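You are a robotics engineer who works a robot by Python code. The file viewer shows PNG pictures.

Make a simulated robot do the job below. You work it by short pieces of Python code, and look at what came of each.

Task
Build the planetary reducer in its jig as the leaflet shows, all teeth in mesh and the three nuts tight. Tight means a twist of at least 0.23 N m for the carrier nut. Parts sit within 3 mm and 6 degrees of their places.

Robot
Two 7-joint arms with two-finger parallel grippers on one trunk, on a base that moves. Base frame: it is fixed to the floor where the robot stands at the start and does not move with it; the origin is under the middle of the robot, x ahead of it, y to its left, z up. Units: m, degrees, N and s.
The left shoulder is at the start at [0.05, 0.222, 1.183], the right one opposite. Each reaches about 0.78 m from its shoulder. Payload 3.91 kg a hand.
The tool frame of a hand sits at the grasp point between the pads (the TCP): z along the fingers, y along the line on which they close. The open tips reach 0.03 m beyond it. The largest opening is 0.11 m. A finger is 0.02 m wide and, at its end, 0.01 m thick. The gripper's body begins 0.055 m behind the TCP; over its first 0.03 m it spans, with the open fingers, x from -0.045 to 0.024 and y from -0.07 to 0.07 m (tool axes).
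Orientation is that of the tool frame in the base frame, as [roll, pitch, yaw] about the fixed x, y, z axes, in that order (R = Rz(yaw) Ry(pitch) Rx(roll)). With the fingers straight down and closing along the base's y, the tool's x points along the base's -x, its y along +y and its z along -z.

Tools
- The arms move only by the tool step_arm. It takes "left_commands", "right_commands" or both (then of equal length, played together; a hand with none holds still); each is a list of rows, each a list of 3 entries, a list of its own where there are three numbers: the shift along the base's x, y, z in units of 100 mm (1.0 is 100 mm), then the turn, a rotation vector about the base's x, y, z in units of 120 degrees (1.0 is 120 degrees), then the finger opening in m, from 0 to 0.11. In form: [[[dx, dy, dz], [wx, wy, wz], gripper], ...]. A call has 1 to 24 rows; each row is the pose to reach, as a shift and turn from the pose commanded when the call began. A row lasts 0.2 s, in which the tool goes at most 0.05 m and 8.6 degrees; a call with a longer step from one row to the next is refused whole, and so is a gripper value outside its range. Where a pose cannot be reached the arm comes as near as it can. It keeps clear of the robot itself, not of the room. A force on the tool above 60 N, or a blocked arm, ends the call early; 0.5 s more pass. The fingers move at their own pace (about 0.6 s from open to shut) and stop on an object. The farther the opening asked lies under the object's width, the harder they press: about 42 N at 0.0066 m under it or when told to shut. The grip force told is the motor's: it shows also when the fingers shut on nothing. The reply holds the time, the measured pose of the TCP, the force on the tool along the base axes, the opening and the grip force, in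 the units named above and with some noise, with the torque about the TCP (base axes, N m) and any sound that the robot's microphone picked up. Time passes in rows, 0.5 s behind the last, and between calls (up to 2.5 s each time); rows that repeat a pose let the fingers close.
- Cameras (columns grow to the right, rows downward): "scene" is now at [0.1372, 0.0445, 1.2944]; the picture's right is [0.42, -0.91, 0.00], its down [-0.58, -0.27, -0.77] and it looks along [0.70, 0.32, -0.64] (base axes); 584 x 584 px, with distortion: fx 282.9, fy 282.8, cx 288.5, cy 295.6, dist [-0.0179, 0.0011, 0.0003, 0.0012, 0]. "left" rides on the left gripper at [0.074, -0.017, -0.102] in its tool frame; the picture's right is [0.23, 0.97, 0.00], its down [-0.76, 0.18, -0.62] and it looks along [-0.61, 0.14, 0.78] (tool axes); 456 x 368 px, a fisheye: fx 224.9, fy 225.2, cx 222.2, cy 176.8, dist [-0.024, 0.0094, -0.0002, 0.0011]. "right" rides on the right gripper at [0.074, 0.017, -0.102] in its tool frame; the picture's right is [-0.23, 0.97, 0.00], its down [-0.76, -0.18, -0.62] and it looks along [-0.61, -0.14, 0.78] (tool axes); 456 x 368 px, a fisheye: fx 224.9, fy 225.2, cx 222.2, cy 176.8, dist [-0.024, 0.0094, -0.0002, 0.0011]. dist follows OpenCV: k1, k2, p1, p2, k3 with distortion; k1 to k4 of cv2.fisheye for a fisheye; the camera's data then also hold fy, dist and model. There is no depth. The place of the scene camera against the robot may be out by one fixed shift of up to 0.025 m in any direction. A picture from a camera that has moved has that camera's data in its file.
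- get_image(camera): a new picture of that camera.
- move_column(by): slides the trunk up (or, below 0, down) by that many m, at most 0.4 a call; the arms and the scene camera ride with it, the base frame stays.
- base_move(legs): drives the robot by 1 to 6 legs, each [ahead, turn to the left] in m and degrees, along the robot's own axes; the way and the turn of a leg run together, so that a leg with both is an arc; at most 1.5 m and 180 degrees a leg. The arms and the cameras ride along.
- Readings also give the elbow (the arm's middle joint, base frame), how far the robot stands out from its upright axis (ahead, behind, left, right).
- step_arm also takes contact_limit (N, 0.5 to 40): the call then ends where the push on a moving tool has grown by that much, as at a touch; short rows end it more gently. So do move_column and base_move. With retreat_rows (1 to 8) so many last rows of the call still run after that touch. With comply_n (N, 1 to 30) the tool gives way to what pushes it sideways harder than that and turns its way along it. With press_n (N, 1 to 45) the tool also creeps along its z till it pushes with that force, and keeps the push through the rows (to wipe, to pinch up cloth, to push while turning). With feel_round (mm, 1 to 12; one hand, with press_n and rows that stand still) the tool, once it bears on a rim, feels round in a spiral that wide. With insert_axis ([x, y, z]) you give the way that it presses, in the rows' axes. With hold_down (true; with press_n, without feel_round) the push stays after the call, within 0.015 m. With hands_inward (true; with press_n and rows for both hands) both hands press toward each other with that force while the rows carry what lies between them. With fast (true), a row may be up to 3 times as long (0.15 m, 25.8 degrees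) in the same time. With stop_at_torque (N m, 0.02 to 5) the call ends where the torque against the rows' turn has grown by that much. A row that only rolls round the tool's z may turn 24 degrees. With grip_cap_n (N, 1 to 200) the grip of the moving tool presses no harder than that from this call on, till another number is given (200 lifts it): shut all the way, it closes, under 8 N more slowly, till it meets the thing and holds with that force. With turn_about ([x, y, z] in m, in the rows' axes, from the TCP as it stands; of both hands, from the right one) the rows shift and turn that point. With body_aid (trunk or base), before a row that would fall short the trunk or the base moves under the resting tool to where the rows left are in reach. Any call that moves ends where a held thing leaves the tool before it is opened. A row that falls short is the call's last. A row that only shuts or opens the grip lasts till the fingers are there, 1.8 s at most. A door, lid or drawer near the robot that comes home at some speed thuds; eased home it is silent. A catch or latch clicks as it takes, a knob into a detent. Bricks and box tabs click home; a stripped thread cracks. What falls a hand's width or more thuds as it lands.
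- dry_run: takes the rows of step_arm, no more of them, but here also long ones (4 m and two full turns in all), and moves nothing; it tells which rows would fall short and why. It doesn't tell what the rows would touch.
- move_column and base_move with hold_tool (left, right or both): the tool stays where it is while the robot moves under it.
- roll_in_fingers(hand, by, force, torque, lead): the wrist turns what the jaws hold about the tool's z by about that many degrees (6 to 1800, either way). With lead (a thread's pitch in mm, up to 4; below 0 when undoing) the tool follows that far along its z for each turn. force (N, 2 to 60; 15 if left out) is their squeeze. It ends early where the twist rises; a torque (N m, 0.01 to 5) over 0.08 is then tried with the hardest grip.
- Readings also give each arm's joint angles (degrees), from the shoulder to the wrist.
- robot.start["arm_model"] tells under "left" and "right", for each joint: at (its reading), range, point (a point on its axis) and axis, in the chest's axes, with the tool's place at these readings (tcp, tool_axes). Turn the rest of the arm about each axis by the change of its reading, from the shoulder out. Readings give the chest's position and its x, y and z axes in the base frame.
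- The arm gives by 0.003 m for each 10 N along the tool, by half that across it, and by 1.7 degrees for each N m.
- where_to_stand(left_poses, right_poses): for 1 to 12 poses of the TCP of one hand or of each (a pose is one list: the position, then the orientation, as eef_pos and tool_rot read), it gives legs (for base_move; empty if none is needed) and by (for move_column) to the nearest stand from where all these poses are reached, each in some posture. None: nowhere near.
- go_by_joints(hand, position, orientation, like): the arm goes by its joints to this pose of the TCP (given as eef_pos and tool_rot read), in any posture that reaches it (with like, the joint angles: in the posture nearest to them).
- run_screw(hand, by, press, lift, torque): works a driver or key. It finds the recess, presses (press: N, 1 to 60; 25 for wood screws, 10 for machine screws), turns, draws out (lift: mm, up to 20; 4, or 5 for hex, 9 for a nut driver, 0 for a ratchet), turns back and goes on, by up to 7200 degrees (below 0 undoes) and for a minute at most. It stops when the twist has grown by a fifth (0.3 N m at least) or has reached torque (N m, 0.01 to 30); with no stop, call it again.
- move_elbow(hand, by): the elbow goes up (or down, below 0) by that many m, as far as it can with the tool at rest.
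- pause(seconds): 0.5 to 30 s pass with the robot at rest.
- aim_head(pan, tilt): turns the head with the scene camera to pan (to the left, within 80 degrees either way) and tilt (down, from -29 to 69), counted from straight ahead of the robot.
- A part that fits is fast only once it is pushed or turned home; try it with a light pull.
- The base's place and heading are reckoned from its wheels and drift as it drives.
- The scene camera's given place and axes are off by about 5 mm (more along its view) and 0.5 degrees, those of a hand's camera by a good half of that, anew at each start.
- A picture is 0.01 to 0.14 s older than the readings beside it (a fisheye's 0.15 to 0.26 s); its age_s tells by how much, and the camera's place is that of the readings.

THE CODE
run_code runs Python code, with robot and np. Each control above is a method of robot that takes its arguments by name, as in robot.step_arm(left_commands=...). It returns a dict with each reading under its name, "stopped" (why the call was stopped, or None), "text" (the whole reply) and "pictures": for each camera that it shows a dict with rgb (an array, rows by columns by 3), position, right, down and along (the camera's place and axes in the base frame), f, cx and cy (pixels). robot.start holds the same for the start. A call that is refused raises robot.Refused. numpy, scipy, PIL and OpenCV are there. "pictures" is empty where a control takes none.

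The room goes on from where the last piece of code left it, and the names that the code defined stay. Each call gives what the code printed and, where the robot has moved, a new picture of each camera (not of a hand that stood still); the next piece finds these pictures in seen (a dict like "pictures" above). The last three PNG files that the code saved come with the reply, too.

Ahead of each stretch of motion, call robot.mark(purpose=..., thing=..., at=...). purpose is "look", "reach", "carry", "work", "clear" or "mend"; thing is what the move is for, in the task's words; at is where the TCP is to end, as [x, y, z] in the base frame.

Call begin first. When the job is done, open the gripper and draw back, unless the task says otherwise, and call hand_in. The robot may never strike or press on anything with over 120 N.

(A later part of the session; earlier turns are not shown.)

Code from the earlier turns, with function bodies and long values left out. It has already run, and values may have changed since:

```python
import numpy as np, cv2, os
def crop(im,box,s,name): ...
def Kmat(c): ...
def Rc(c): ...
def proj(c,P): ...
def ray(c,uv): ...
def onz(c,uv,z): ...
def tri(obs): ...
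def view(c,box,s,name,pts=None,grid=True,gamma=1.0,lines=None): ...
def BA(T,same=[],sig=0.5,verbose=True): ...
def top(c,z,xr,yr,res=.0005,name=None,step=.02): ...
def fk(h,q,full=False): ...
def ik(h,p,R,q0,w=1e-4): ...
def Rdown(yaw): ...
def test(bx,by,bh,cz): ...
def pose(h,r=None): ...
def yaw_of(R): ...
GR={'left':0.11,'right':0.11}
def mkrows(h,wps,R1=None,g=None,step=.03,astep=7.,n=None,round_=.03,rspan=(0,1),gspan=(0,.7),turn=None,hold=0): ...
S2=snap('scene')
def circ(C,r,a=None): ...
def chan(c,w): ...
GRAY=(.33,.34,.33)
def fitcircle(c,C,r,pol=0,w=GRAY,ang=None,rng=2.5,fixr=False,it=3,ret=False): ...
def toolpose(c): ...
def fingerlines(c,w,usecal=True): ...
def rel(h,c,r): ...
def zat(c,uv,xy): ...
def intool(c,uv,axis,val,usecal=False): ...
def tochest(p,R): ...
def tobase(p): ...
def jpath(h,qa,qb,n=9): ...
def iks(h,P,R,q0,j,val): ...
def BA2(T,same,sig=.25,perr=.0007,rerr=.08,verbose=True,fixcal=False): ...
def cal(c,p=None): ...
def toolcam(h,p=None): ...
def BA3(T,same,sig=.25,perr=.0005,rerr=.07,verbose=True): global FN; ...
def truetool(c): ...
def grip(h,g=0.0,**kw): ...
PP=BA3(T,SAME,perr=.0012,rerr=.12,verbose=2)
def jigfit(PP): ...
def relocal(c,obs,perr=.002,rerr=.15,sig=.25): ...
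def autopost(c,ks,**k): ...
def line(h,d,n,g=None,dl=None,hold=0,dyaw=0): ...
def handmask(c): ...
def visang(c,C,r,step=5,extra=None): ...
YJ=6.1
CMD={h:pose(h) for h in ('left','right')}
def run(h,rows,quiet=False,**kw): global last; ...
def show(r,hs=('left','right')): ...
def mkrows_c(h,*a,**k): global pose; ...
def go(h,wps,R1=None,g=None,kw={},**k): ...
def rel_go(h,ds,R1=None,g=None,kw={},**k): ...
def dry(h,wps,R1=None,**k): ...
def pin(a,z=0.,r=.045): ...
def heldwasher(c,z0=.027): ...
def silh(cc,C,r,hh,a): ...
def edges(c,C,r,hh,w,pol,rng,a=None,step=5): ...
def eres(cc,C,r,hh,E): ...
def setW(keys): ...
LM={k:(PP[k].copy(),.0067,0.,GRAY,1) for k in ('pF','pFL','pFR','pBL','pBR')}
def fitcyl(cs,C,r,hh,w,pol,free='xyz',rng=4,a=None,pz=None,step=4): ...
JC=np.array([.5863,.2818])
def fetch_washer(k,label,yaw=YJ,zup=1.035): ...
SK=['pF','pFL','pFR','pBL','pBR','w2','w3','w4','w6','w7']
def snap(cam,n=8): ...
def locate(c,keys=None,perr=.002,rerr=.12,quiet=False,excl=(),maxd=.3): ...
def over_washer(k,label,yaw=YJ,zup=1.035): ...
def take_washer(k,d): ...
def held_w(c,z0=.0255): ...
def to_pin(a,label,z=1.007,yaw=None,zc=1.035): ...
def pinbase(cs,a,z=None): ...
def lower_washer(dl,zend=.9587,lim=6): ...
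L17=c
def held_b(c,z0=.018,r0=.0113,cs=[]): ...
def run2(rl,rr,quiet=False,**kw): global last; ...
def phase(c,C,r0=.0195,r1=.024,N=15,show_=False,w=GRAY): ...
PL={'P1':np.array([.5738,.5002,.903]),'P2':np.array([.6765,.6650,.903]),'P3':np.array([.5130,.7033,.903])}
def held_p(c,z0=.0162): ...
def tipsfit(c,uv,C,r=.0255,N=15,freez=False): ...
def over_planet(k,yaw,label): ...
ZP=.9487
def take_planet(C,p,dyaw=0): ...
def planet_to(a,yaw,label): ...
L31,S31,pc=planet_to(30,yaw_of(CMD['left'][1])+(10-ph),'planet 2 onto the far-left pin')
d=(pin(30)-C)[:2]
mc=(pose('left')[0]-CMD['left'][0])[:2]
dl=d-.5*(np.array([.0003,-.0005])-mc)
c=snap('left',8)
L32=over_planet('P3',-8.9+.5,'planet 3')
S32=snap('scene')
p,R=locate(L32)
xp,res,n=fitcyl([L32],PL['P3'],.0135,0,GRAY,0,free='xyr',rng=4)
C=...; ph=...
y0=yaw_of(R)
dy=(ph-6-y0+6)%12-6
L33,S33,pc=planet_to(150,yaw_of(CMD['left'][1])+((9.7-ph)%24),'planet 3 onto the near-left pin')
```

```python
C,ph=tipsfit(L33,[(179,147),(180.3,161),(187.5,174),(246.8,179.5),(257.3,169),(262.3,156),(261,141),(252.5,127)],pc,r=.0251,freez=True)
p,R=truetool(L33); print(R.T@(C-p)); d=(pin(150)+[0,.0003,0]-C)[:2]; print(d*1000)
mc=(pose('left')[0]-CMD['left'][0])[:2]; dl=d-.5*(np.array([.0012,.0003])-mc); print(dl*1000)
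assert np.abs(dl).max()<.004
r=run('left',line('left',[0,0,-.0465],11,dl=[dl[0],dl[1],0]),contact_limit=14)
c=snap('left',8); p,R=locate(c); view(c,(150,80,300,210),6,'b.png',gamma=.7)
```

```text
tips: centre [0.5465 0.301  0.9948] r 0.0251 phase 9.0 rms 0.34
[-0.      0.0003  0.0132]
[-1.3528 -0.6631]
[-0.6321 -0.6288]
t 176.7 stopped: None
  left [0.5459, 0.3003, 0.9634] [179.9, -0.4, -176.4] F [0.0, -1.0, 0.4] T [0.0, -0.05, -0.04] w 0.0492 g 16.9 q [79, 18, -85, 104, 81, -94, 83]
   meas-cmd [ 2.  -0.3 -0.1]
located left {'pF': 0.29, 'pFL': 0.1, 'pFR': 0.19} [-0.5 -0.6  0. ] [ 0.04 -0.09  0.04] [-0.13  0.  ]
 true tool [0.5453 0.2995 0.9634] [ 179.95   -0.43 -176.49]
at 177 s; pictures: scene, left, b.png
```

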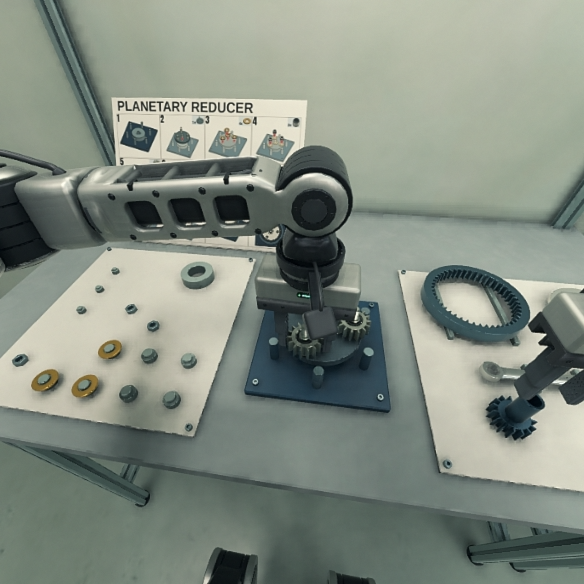

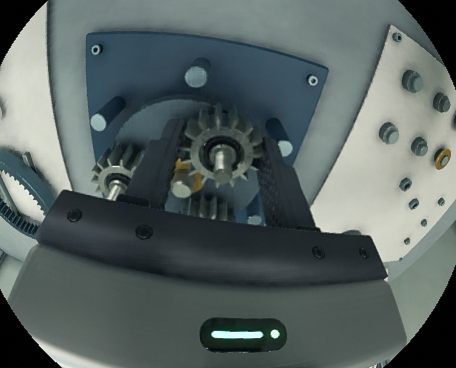

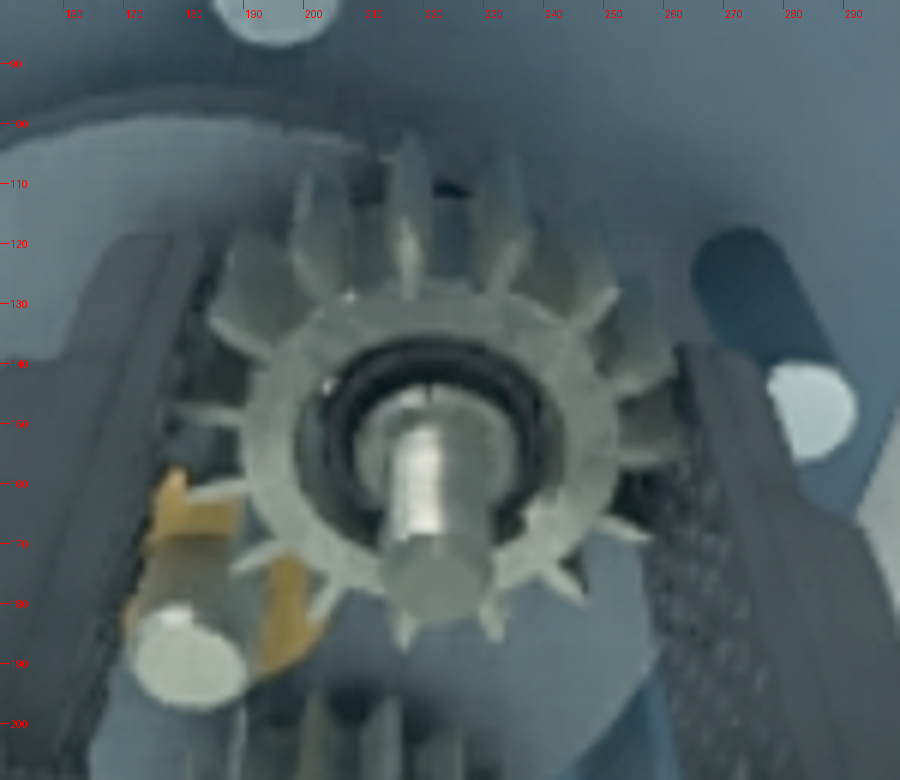

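```python
robot.mark(purpose="clear",thing="planet 3",at=[0.545,0.30,1.03])
grip('left',.057,quiet=True)
p0=CMD['left'][0]; w=LM['w7'][0]
robot.mark(purpose="reach",thing="washer 5",at=[w[0],w[1],.924])
go('left',[[p0[0],p0[1],1.035],[w[0],w[1],1.01],[w[0]-.001,w[1]+.0005,.945]],Rdown(YJ),g=.044,gspan=(.35,1),step=.032,round_=.025,hold=1)
R34=snap('right',10); S34=snap('scene'); locate(S34,SK+['c0'],perr=.0007,rerr=.05)
print([phase(S34,pin(a,ZP)) for a in (270,30,150)])
view(R34,(0,0,456,240),3,'a.png',pts=proj(cal(R34),[PP[k] for k in PP]))
view(R34,(185,65,265,150),12,'b.png',gamma=.6)
top(S34,ZP,(.50,.67),(.195,.365),.00018,'c.png',.02);
```

```text
t 180.9 stopped: None
  left [0.4883, 0.5958, 0.9421] [-179.9, -0.2, -175.0] F [0.3, -1.1, -0.3] T [0.02, -0.02, 0.02] w 0.0443 g 0.0 q [68, 76, -77, 122, 81, -86, 46]
   meas-cmd [ 0.6 -1.5 -2.9]
located scene {'pF': 0.1, 'pFL': 0.1, 'pFR': 0.1, 'pBL': 0.1, 'pBR': 0.2, 'w3': 0.1, 'w4': 0.1, 'w7': 0.1, 'c0': 0.2} [-0.1  0.1  0.2] [-0.    0.    0.02] [0.05 0.06]
[(np.float64(9.306311986238406), np.float64(13.777960098656376)), (np.float64(8.648373937244713), np.float64(11.628805049450987)), (np.float64(9.507781212807567), np.float64(19.749864865339845))]
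at 181 s; pictures: scene, left, a.png, b.png, c.png
```

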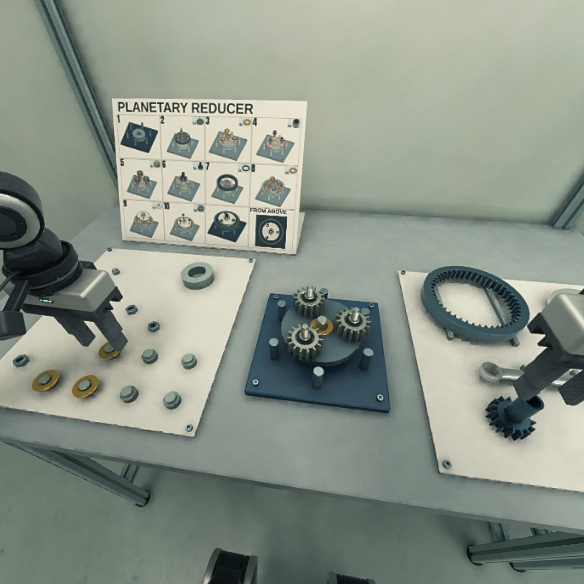

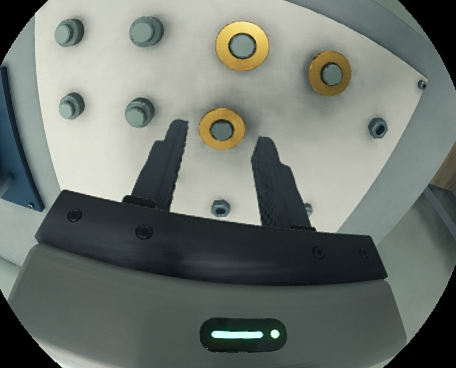

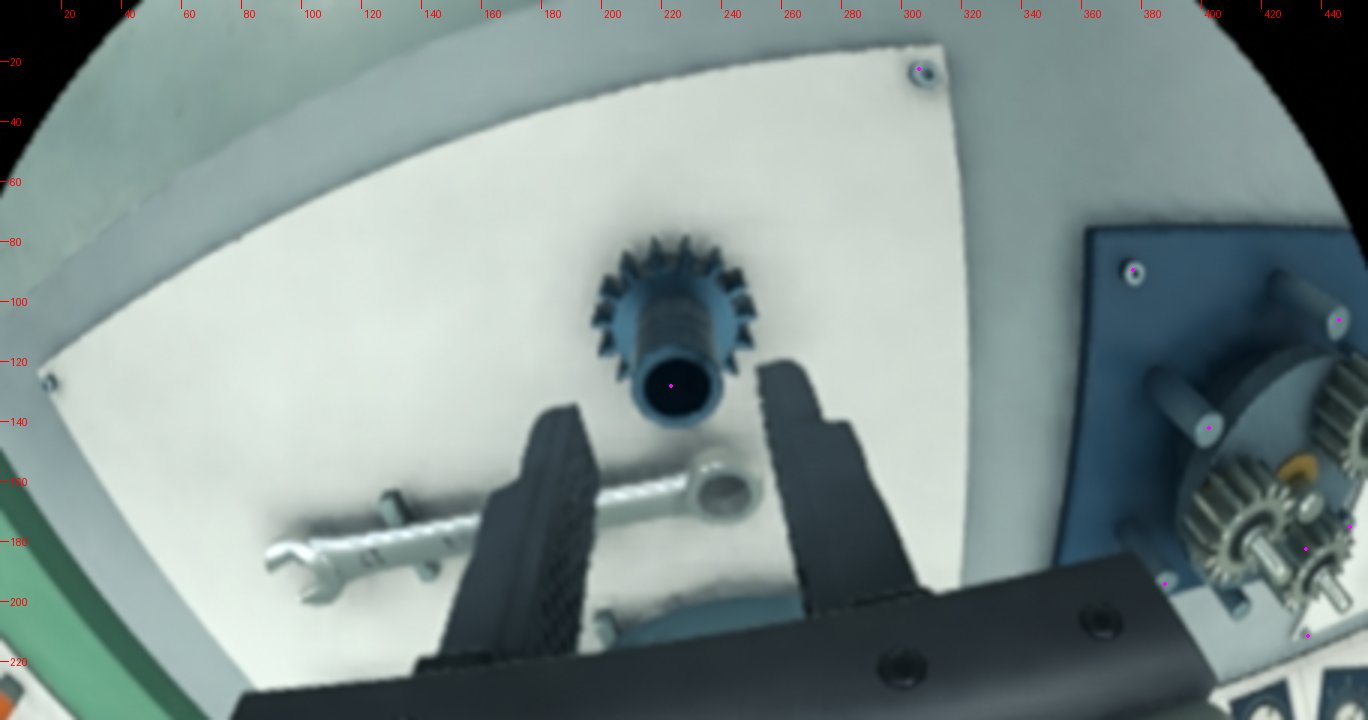

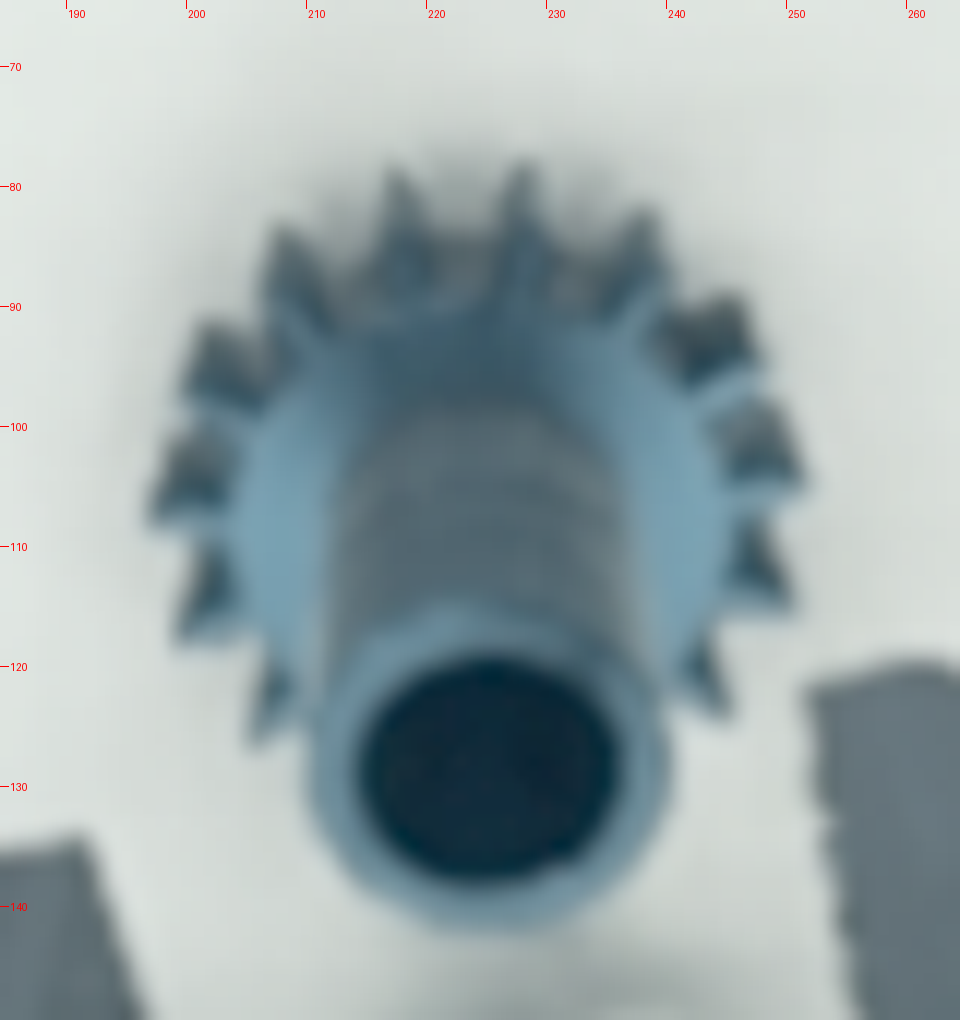

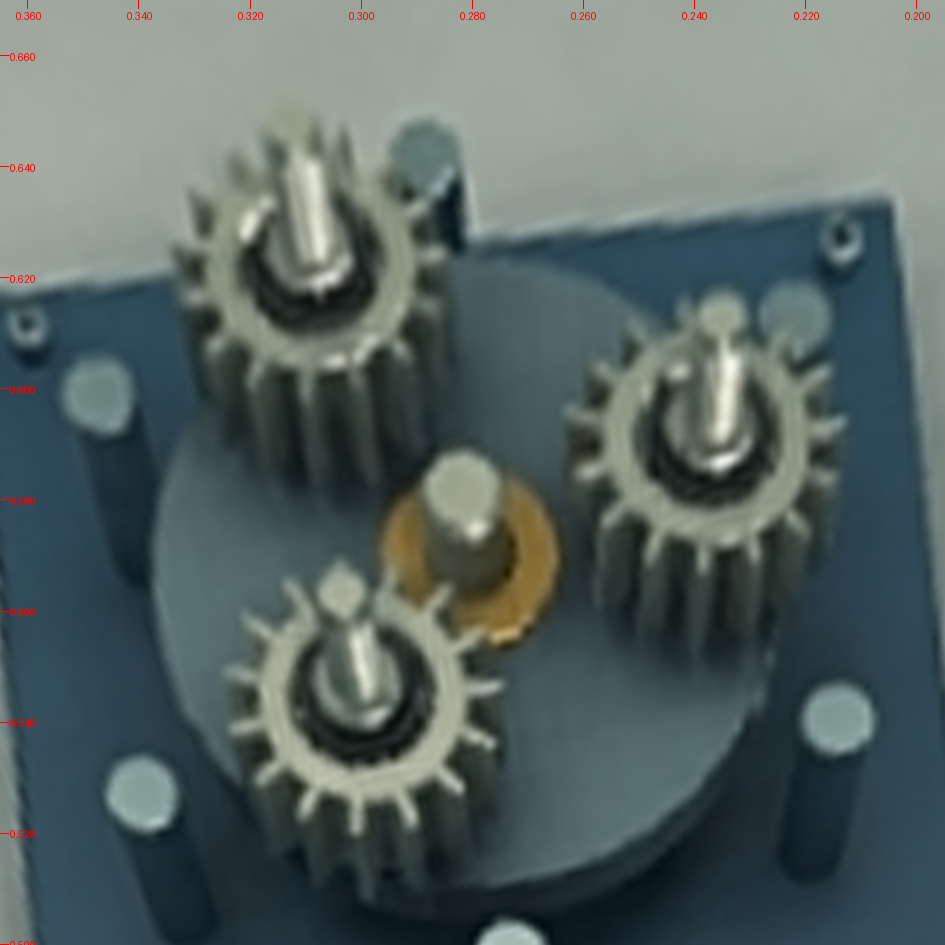

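```python
print(relocal(R34,[(PP['RmNL'],(308.6,24.2)),(PP['JNR'],(377.8,90.6)),(PP['pFR'],(402,142.3)),(PP['pF'],(445.3,106.6)),(PP['sunT'],(225,128.6))]))
p,R=truetool(R34)
xs,res,n=fitcyl([R34],PP['sunT'],.0082,0,GRAY,-1,free='xyr',rng=3); print(xs,res,R.T@(xs[:3]-p))
C,phs=tipsfit(R34,[(196.5,108),(198.7,118),(205,126.5),(245.5,124.3),(250.5,115),(251.8,104.8),(248.7,95.3),(199.3,97.8)],np.r_[xs[:2],.903],r=.0251)
tipsfit(R34,[(217,78.5),(228.3,78),(207.7,83),(238.3,81.7)],np.r_[xs[:2],.885],r=.0251)
PHS=(2*YJ+12-9.5)%24; dyaw=(PHS-phs+12)%24-12; print(PHS,dyaw)
d=np.r_[xs[:2]-p[:2],.9506-p[2]]; print(d); assert np.hypot(*d[:2])<.004
robot.mark(purpose="reach",thing="sun gear",at=[xs[0],xs[1],.951])
run('right',line('right',[0,0,d[2]],5,dl=[d[0],d[1],0],g=.034),quiet=True)
r=grip('right',.018)
R35=snap('right',10)
t=np.r_[JC,1.028]-[-.0002,-.0012,0]; p0=CMD['right'][0]
robot.mark(purpose="carry",thing="sun gear into the planets",at=[t[0],t[1],.995])
go('right',[[p0[0],p0[1],1.055],[t[0],t[1],1.065],t],Rdown(yaw_of(CMD['right'][1])+dyaw),step=.028,round_=.02,hold=1,rspan=(.2,.8))
R36=snap('right',10); S36=snap('scene'); p,R=locate(R36); locate(S36,SK,perr=.0007,rerr=.05)
view(R36,(140,40,310,200),8,'a.png',gamma=.6)
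view(S36,(275,255,375,365),9,'b.png',gamma=.7)
view(R35,(140,40,310,200),6,'c.png',gamma=.6)
```

```text
(array([-1.4, -1.6,  1.4]), array([-0.03,  0.05, -0.04]), np.float64(1.61))
[0.5201 0.024  0.9456 0.0082 0.    ] 0.1 [-0.0005  0.0008  0.0473]
 tips: centre [0.5207 0.0234 0.903 ] r 0.025 phase 20.2 rms 0.31
 tips: centre [0.5201 0.0232 0.885 ] r 0.0246 phase 19.6 rms 0.13
14.7 -5.472783962030402
[ 0.0005  0.0009 -0.0424]
t 183.3 stopped: None
  right [0.5226, 0.0255, 0.9498] [179.9, 0.1, -174.0] F [0.5, 0.2, 0.9] T [-0.03, 0.0, -0.01] w 0.0229 g 25.3 q [82, 71, -92, 130, -98, 84, -121]
   meas-cmd [ 2.4 -0.6  0.2]
t 187.3 stopped: None
  right [0.5862, 0.2822, 1.03] [-180.0, 0.3, -179.0] F [0.1, 0.7, -2.8] T [-0.03, -0.03, -0.02] w 0.0229 g 24.8 q [94, 16, -89, 95, -86, 92, -96]
   meas-cmd [-0.3 -0.8  2. ]
located right {'pF': 0.01, 'pFL': 0.1, 'pFR': 0.11, 'pBL': 0.1} [-0.2 -1.1 -0.5] [ 0.03 -0.   -0.  ] [0.06 0.  ]
 true tool [0.5859 0.2811 1.0295] [ 179.99    0.27 -179.  ]
located scene {'pF': 0.2, 'pFL': 0.1, 'pFR': 0.1, 'pBL': 0.1, 'pBR': 0.1, 'w3': 0.1, 'w4': 0.1, 'w7': 0.1} [0.2 0.1 0. ] [ 0.01 -0.02 -0.01] [0.08 0.04]
at 187 s; pictures: scene, right, a.png, b.png, c.png
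```

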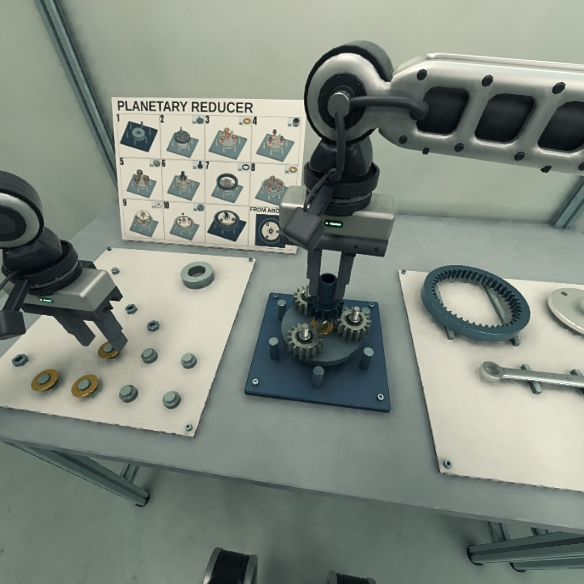

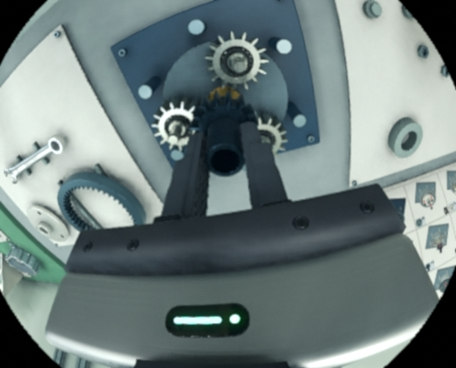

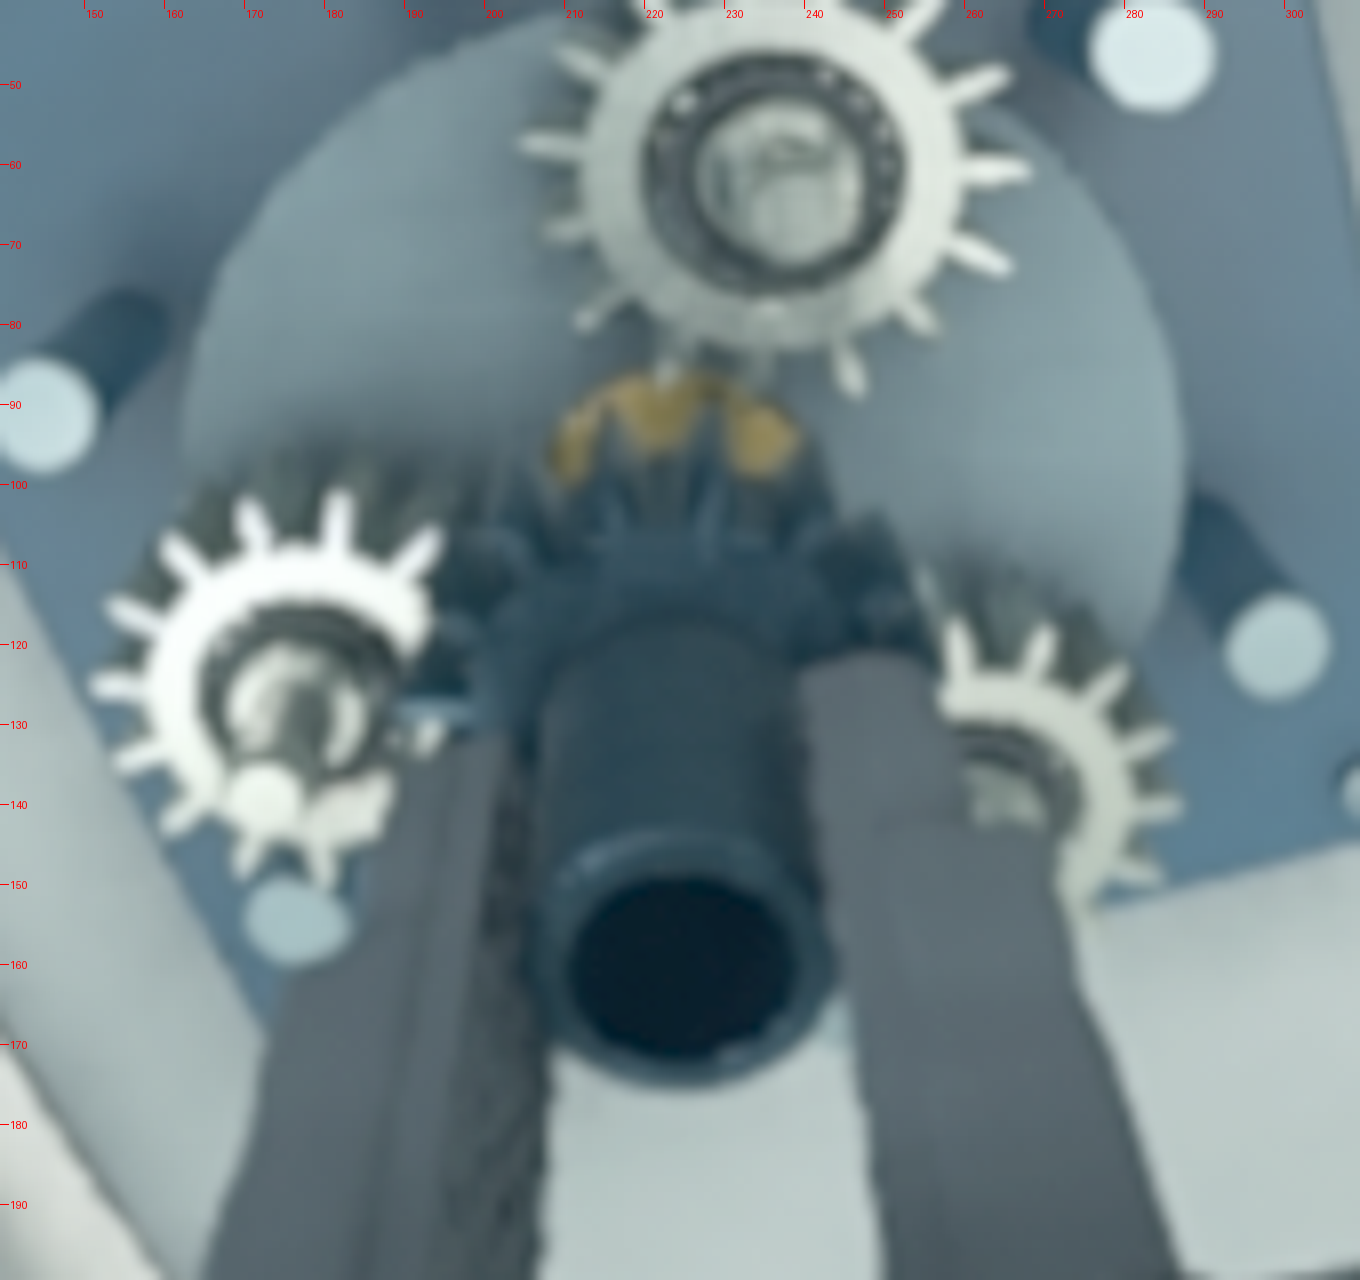

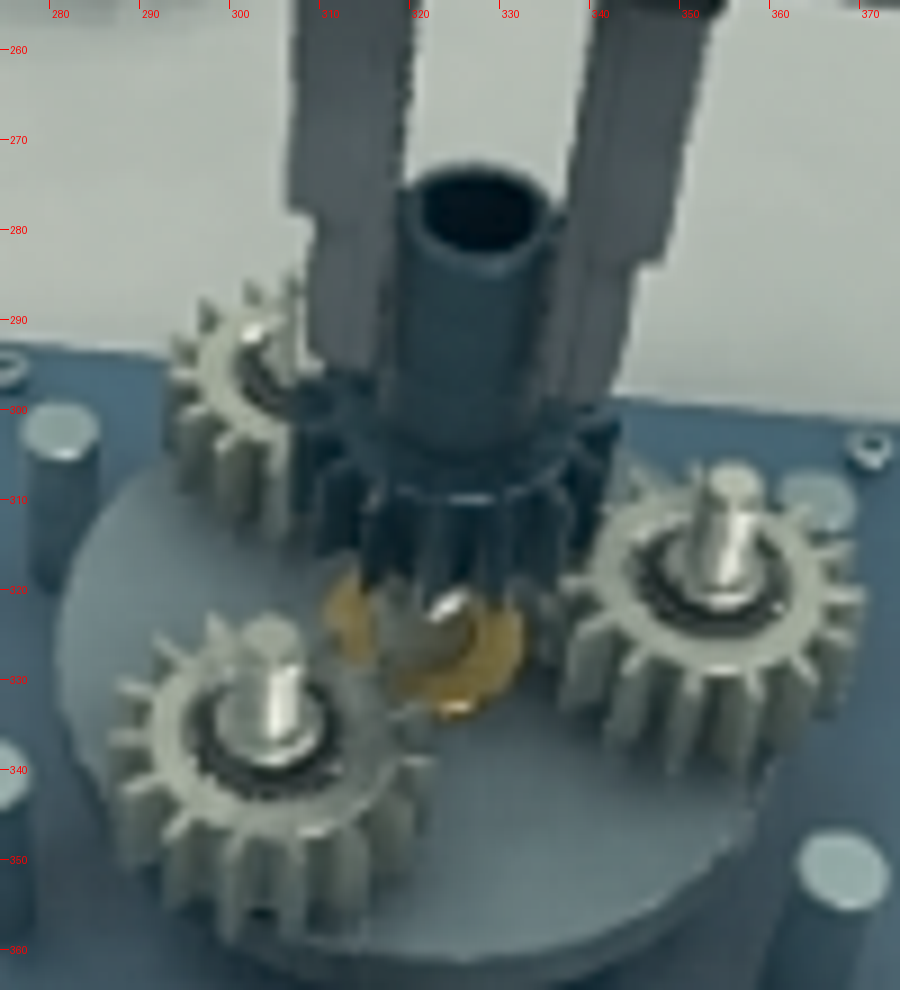

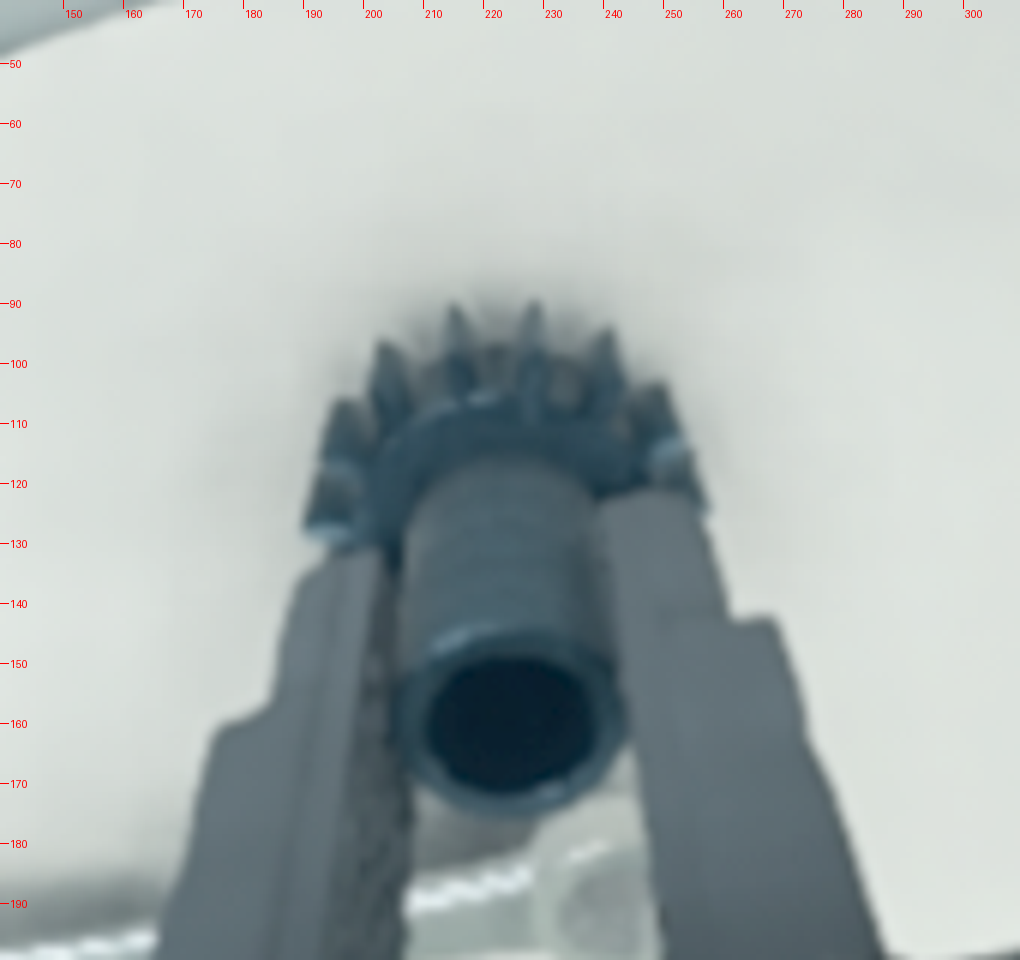

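```python
p,R=truetool(R36)
x,res,n=fitcyl([R36],p+R@[0,0,.005],.0082,0,GRAY,-1,free='xyz',rng=4); print('mono',x,res,R.T@(x[:3]-p))
x,res,n=fitcyl([R36,S36],x[:3],.0082,0,GRAY,-1,free='xyz',rng=3); print('two',x,res,R.T@(x[:3]-p))
p5,R5=truetool(R35); zt=(R.T@(x[:3]-p))[2]
Cb,phb=tipsfit(R35,[(215,89.7),(228.3,89.3),(202.7,96),(240.5,93.7),(195,105.7),(249.5,103)],p5+R5@[0,0,zt+.0605],r=.0248)
print('bottom in tool',R5.T@(Cb-p5),'phase now',(phb+yaw_of(R)-yaw_of(R5))%24)
print([phase(R36,pin(a,ZP)) for a in (270,30,150)])
print([fitcyl([R36],pin(a,ZP),.0132,0,GRAY,-1,free='xyr',rng=2)[0][:4]-np.r_[pin(a,ZP),0] for a in (270,150)])
```

```text
mono [0.569  0.2848 1.0492 0.0082 0.    ] 0.08 [ 0.0168  0.004  -0.0198]
two [0.5714 0.2842 1.0462 0.0082 0.    ] 0.11 [ 0.0144  0.0034 -0.0168]
 tips: centre [0.519  0.0257 0.9061] r 0.0265 phase 7.9 rms 3.1
bottom in tool [0.0036 0.0005 0.0437] phase now 2.8663477872501275
[(np.float64(9.949037564813), np.float64(26.019717562395606)), (np.float64(8.420053903283481), np.float64(22.03658286425759)), (np.float64(9.498297457720128), np.float64(18.685225205120336))]
[array([0.0007, 0.0004, 0.    , 0.013 ]), array([-0.0003, -0.0001,  0.    ,  0.0133])]
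at 187 s; pictures: none, as the robot has not moved
```

```python
print(proj(cal(R36),p+R@[0,0,.005]))
C0,e=tri([(cal(R36),(224.3,160.3)),(cal(S36),(327.7,277.6))]); print(C0,e,R.T@(C0-p))
for zt in (.003,.005,.007):
    C0=onz(cal(R36),(224.3,160.3),p[2]-zt)[0]
    x,res,n=fitcyl([R36],C0,.0082,0,GRAY,-1,free='xyr',rng=1.5); y,res2,n=fitcyl([S36],C0,.0082,0,GRAY,-1,free='xyr',rng=1.5); print(zt,x,res,R.T@(x[:3]-p),y,res2)
zt=.0048
Cb,phb=tipsfit(R35,[(215,89.7),(228.3,89.3),(202.7,96),(240.5,93.7),(195,105.7),(249.5,103)],p5+R5@[0,0,zt+.0605],r=.0248)
print('bottom in tool',R5.T@(Cb-p5),'phase now',(phb+yaw_of(R)-yaw_of(R5))%24)
```

```text
[[224.2683 161.5523]]
[0.5856 0.281  1.024 ] [array([-0.3,  0.3]), array([-0.2,  0.1])] [ 0.0004 -0.0001  0.0054]
0.003 [0.5843 0.2816 1.0265 0.0082 0.    ] 0.1 [0.0017 0.0006 0.003 ] [0.5833 0.2807 1.0265 0.0095 0.    ] 0.21
0.005 [0.5856 0.2813 1.0245 0.0083 0.    ] 0.11 [0.0003 0.0003 0.005 ] [0.5856 0.2808 1.0245 0.0095 0.    ] 0.21
0.007 [0.587  0.281  1.0225 0.0085 0.    ] 0.11 [-0.001 -0.     0.007] [0.5879 0.2808 1.0225 0.0096 0.    ] 0.23
 tips: centre [0.522  0.0251 0.8845] r 0.0246 phase 19.8 rms 0.18
bottom in tool [ 0.0008 -0.0005  0.0653] phase now 14.825243330448236
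at 187 s; pictures: none, as the robot has not moved
```

```python
r=run('right',line('right',[0,0,-.036],10,dl=[.0009,.0008,0]),contact_limit=12)
R37=snap('right',8); S37=snap('scene'); p,R=locate(R37); locate(S37,SK,perr=.0007,rerr=.05)
print([phase(S37,pin(a,ZP)) for a in (270,30,150)])
view(R37,(140,40,310,200),6,'a.png',gamma=.6)
view(S37,(275,265,375,365),9,'b.png',gamma=.7)
```

```text
t 189.2 stopped: stopped in row 7 (right hand): the force on the tool changed by as much as was asked; the commanded pose now lies on the row's line, as far along as the tool got
  right [0.5874, 0.2833, 1.0145] [-179.6, 0.5, -179.5] F [-0.5, -0.3, 0.8] T [-0.08, -0.01, 0.01] w 0.0229 g 25.0 q [93, 16, -90, 95, -88, 91, -96]
   meas-cmd [0. 0. 0.]
located right {'pF': 0.1, 'pFL': 0.09, 'pFR': 0.1, 'pBL': 0.19} [ 0.  -1.2  0. ] [ 0.02  0.05 -0.02] [0.05 0.  ]
 true tool [0.5874 0.2822 1.0145] [-179.63    0.49 -179.45]
located scene {'pF': 0.2, 'pFL': 0.1, 'pFR': 0.1, 'pBL': 0.1, 'pBR': 0.1, 'w3': 0.1, 'w4': 0.1, 'w7': 0.1} [0.1 0.  0.1] [-0.   -0.02 -0.01] [0.07 0.04]
[(np.float64(9.600178415170786), np.float64(9.162768157860965)), (np.float64(7.055001901461381), np.float64(7.318138290320722)), (np.float64(8.765127855369693), np.float64(8.286491819177394))]
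at 189 s; pictures: scene, right, a.png, b.png
```

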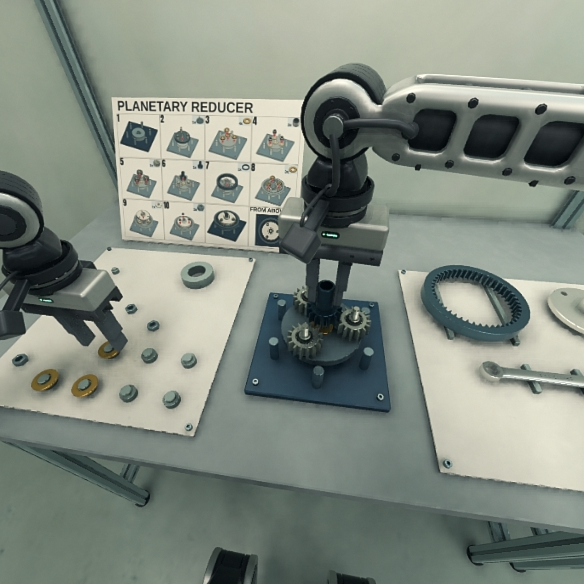

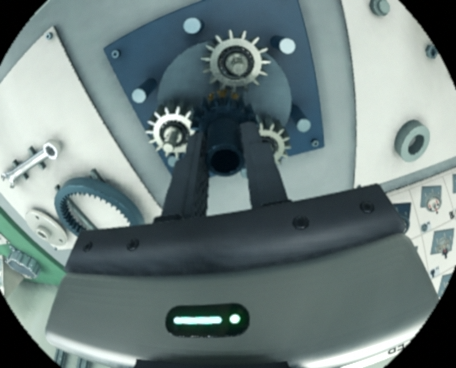

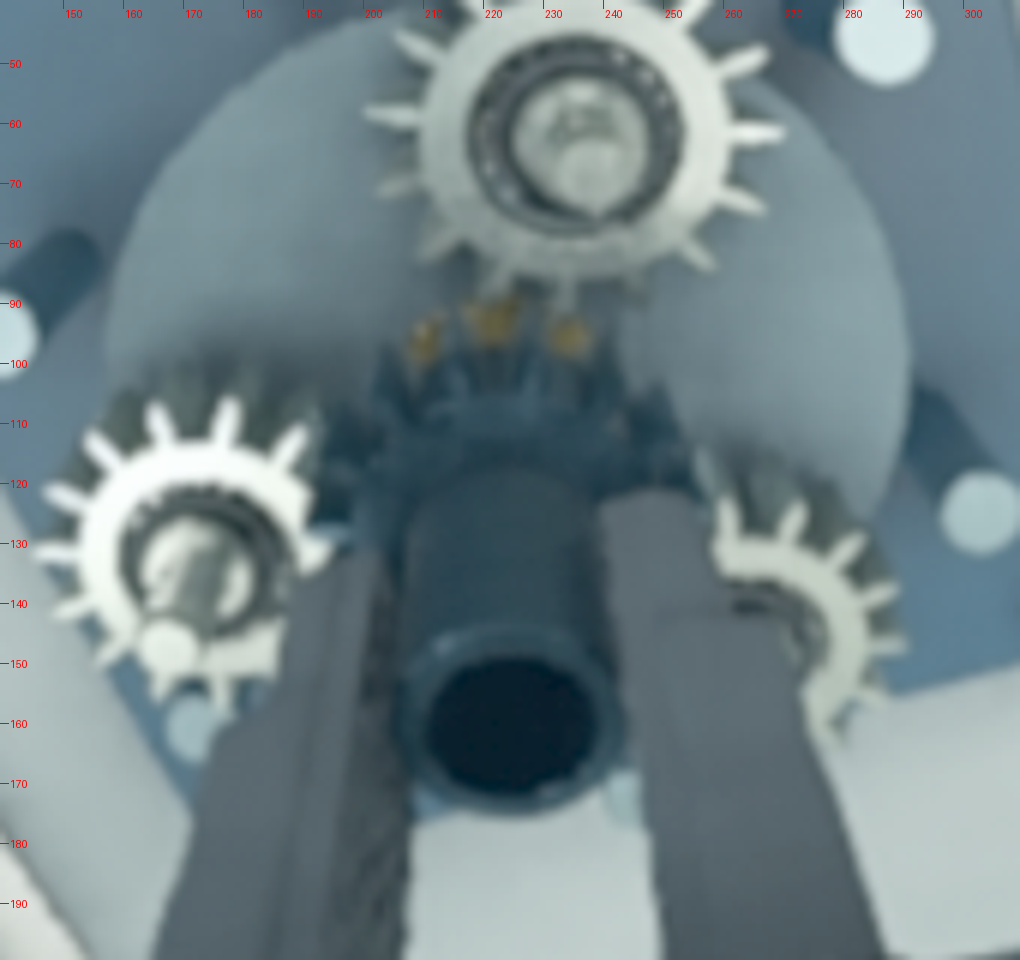

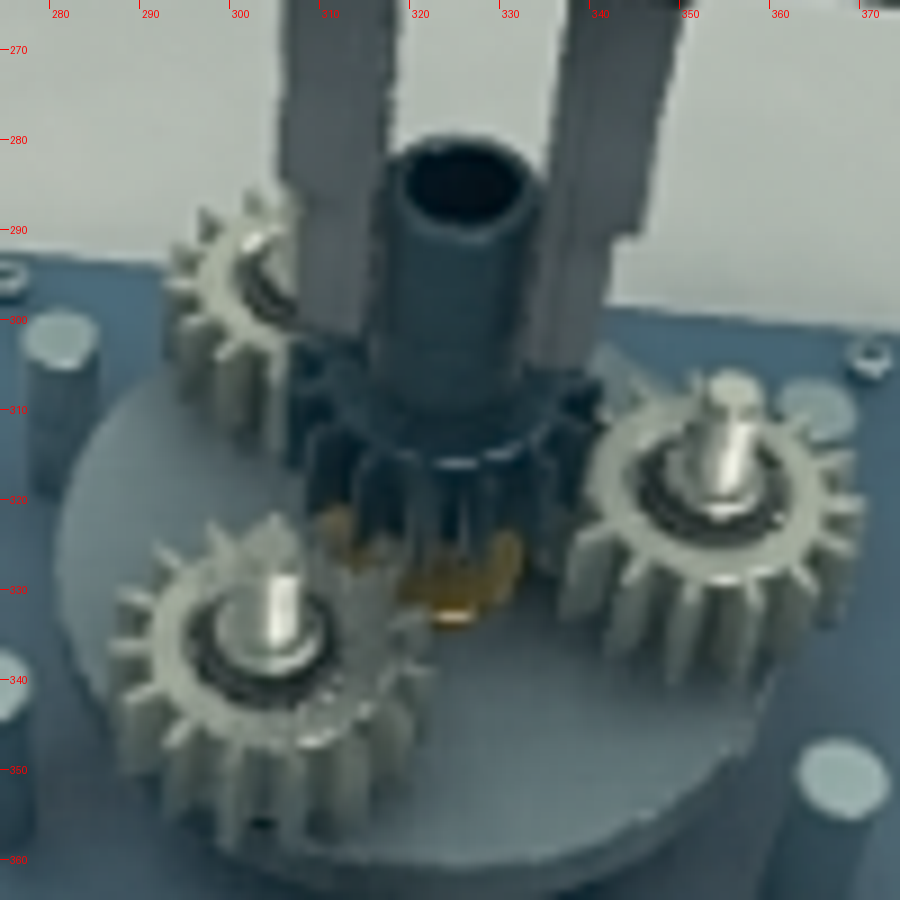

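```python
print([phase(R37,pin(a,ZP)) for a in (270,30,150)])
rows=[[[-.0004*10,.0006*10,.0004*10],[0,0,0],GR['right']]]+[[[-.0006*10,.0008*10,-.0205*10*k/6],[0,0,0],GR['right']] for k in range(1,7)]
r=run('right',rows,contact_limit=12)
R38=snap('right',8); S38=snap('scene'); p,R=locate(R38); locate(S38,SK,perr=.0007,rerr=.05)
print('bottom',p+R@[.0008,-.0005,.0653])
view(R38,(140,40,310,200),6,'a.png',gamma=.6)
view(S38,(275,265,375,365),9,'b.png',gamma=.7)
```

```text
[(np.float64(9.680279618920546), np.float64(26.66971758040548)), (np.float64(8.61319278242021), np.float64(20.161449303566616)), (np.float64(9.361799053327978), np.float64(17.02332437885012))]
t 190.9 stopped: None
  right [0.5874, 0.2844, 0.9945] [180.0, -0.1, -179.6] F [0.1, -0.4, -1.0] T [-0.04, 0.0, -0.01] w 0.0229 g 24.8 q [91, 16, -91, 95, -89, 89, -96]
   meas-cmd [0.6 0.3 0.5]
located right {'pF': 0.1, 'pFL': 0.1, 'pFR': 0.1, 'pBL': 0.1} [-0.5 -2.1  1.4] [ 0.06  0.08 -0.09] [0.01 0.  ]
 true tool [0.5868 0.2825 0.9959] [ 179.99   -0.16 -179.48]
located scene {'pF': 0.2, 'pFL': 0.1, 'pFR': 0.09, 'pBL': 0.1, 'pBR': 0.11, 'w3': 0.1, 'w4': 0.1, 'w7': 0.1} [ 0.2 -0.   0.1] [ 0.   -0.02 -0.  ] [0.06 0.03]
bottom [0.5859 0.282  0.9306]
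at 191 s; pictures: scene, right, a.png, b.png
```

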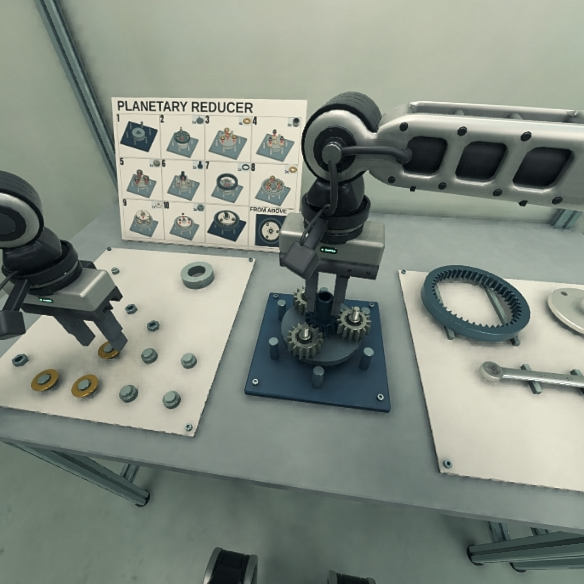

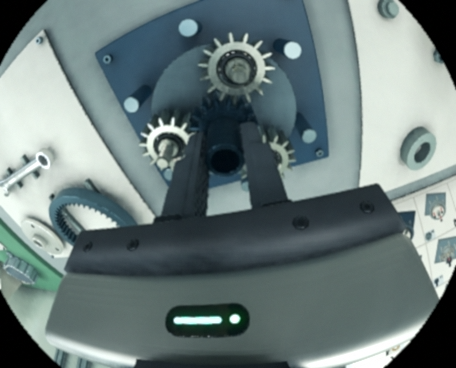

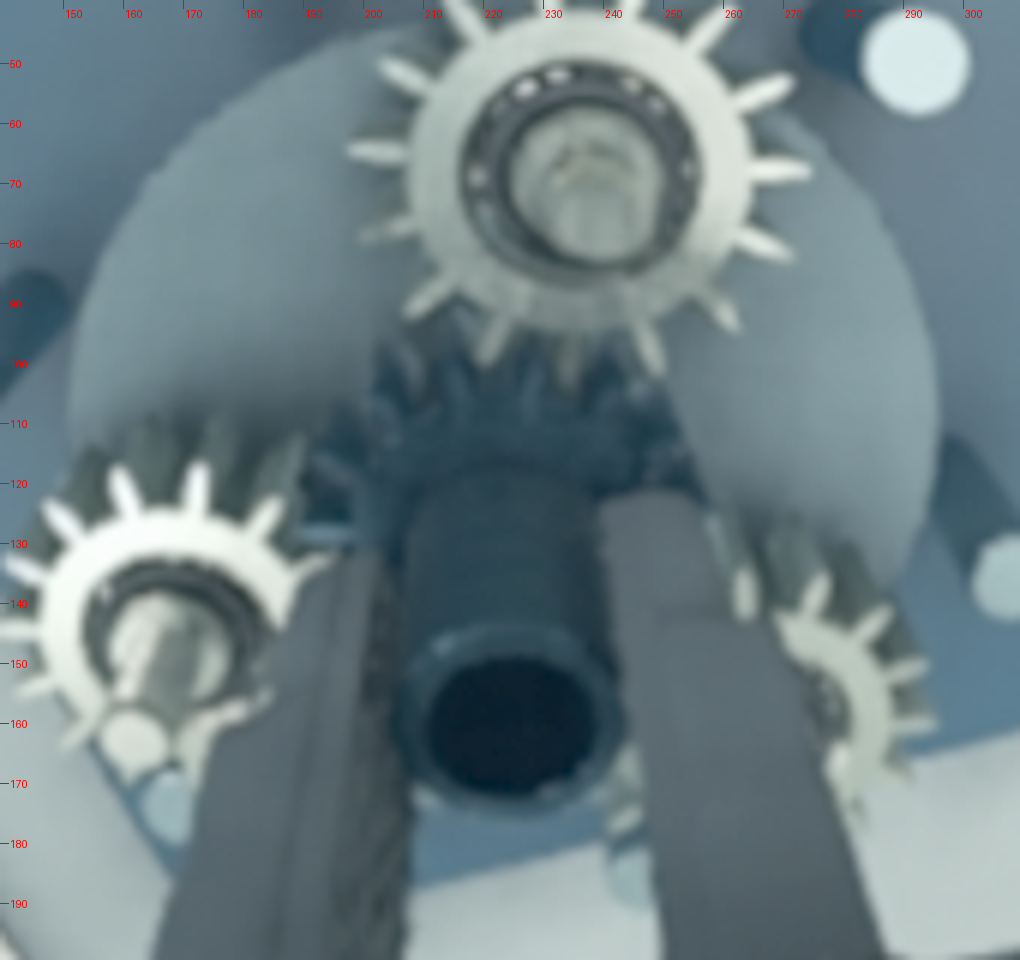

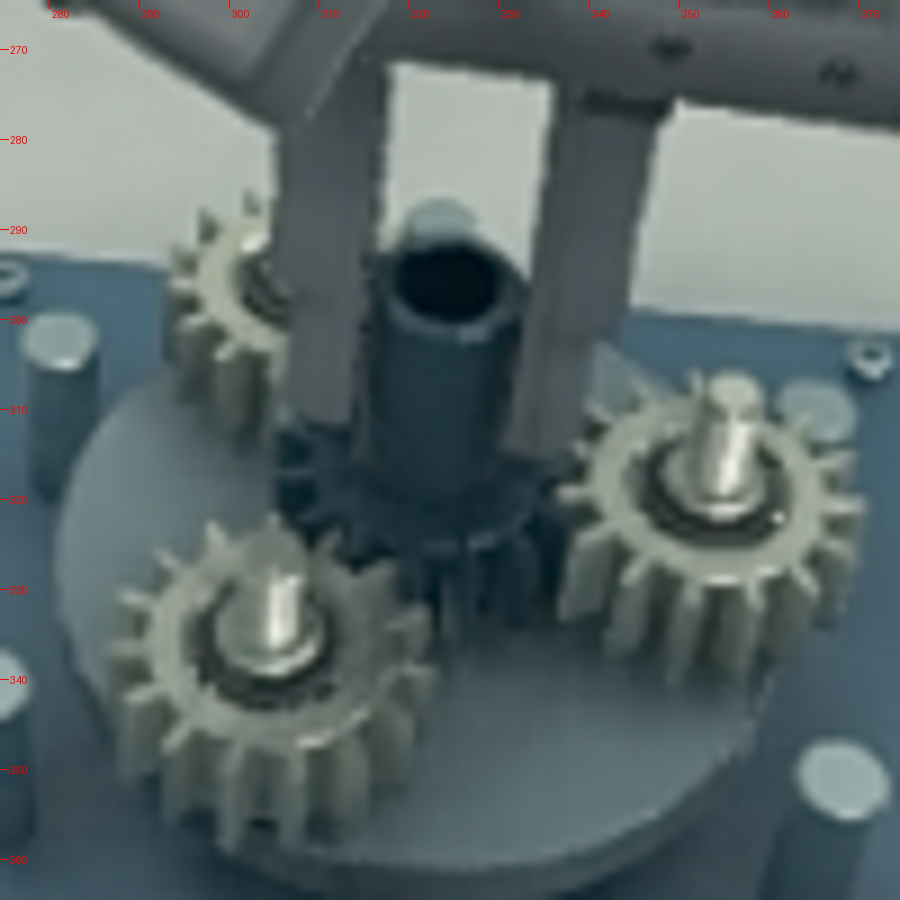

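```python
zr=.913
pts=onz(cal(S2),[(456,263.3),(530.5,311),(424.5,283),(480,330.5),(505,333)],zr); print(pts)
top(S38,zr,(.61,.83),(-.07,.15),.00022,'a.png',.02); top(L17,zr,(.61,.83),(-.07,.15),.00022,'b.png',.02); top(R36,zr,(.61,.83),(-.07,.15),.00022,'c.png',.02);
```

```text
[[ 0.8083  0.0528  0.913 ]
 [ 0.7042 -0.0458  0.913 ]
 [ 0.7347  0.1175  0.913 ]
 [ 0.6416  0.0441  0.913 ]
 [ 0.6452  0.0079  0.913 ]]
at 191 s; pictures: a.png, b.png, c.png
```

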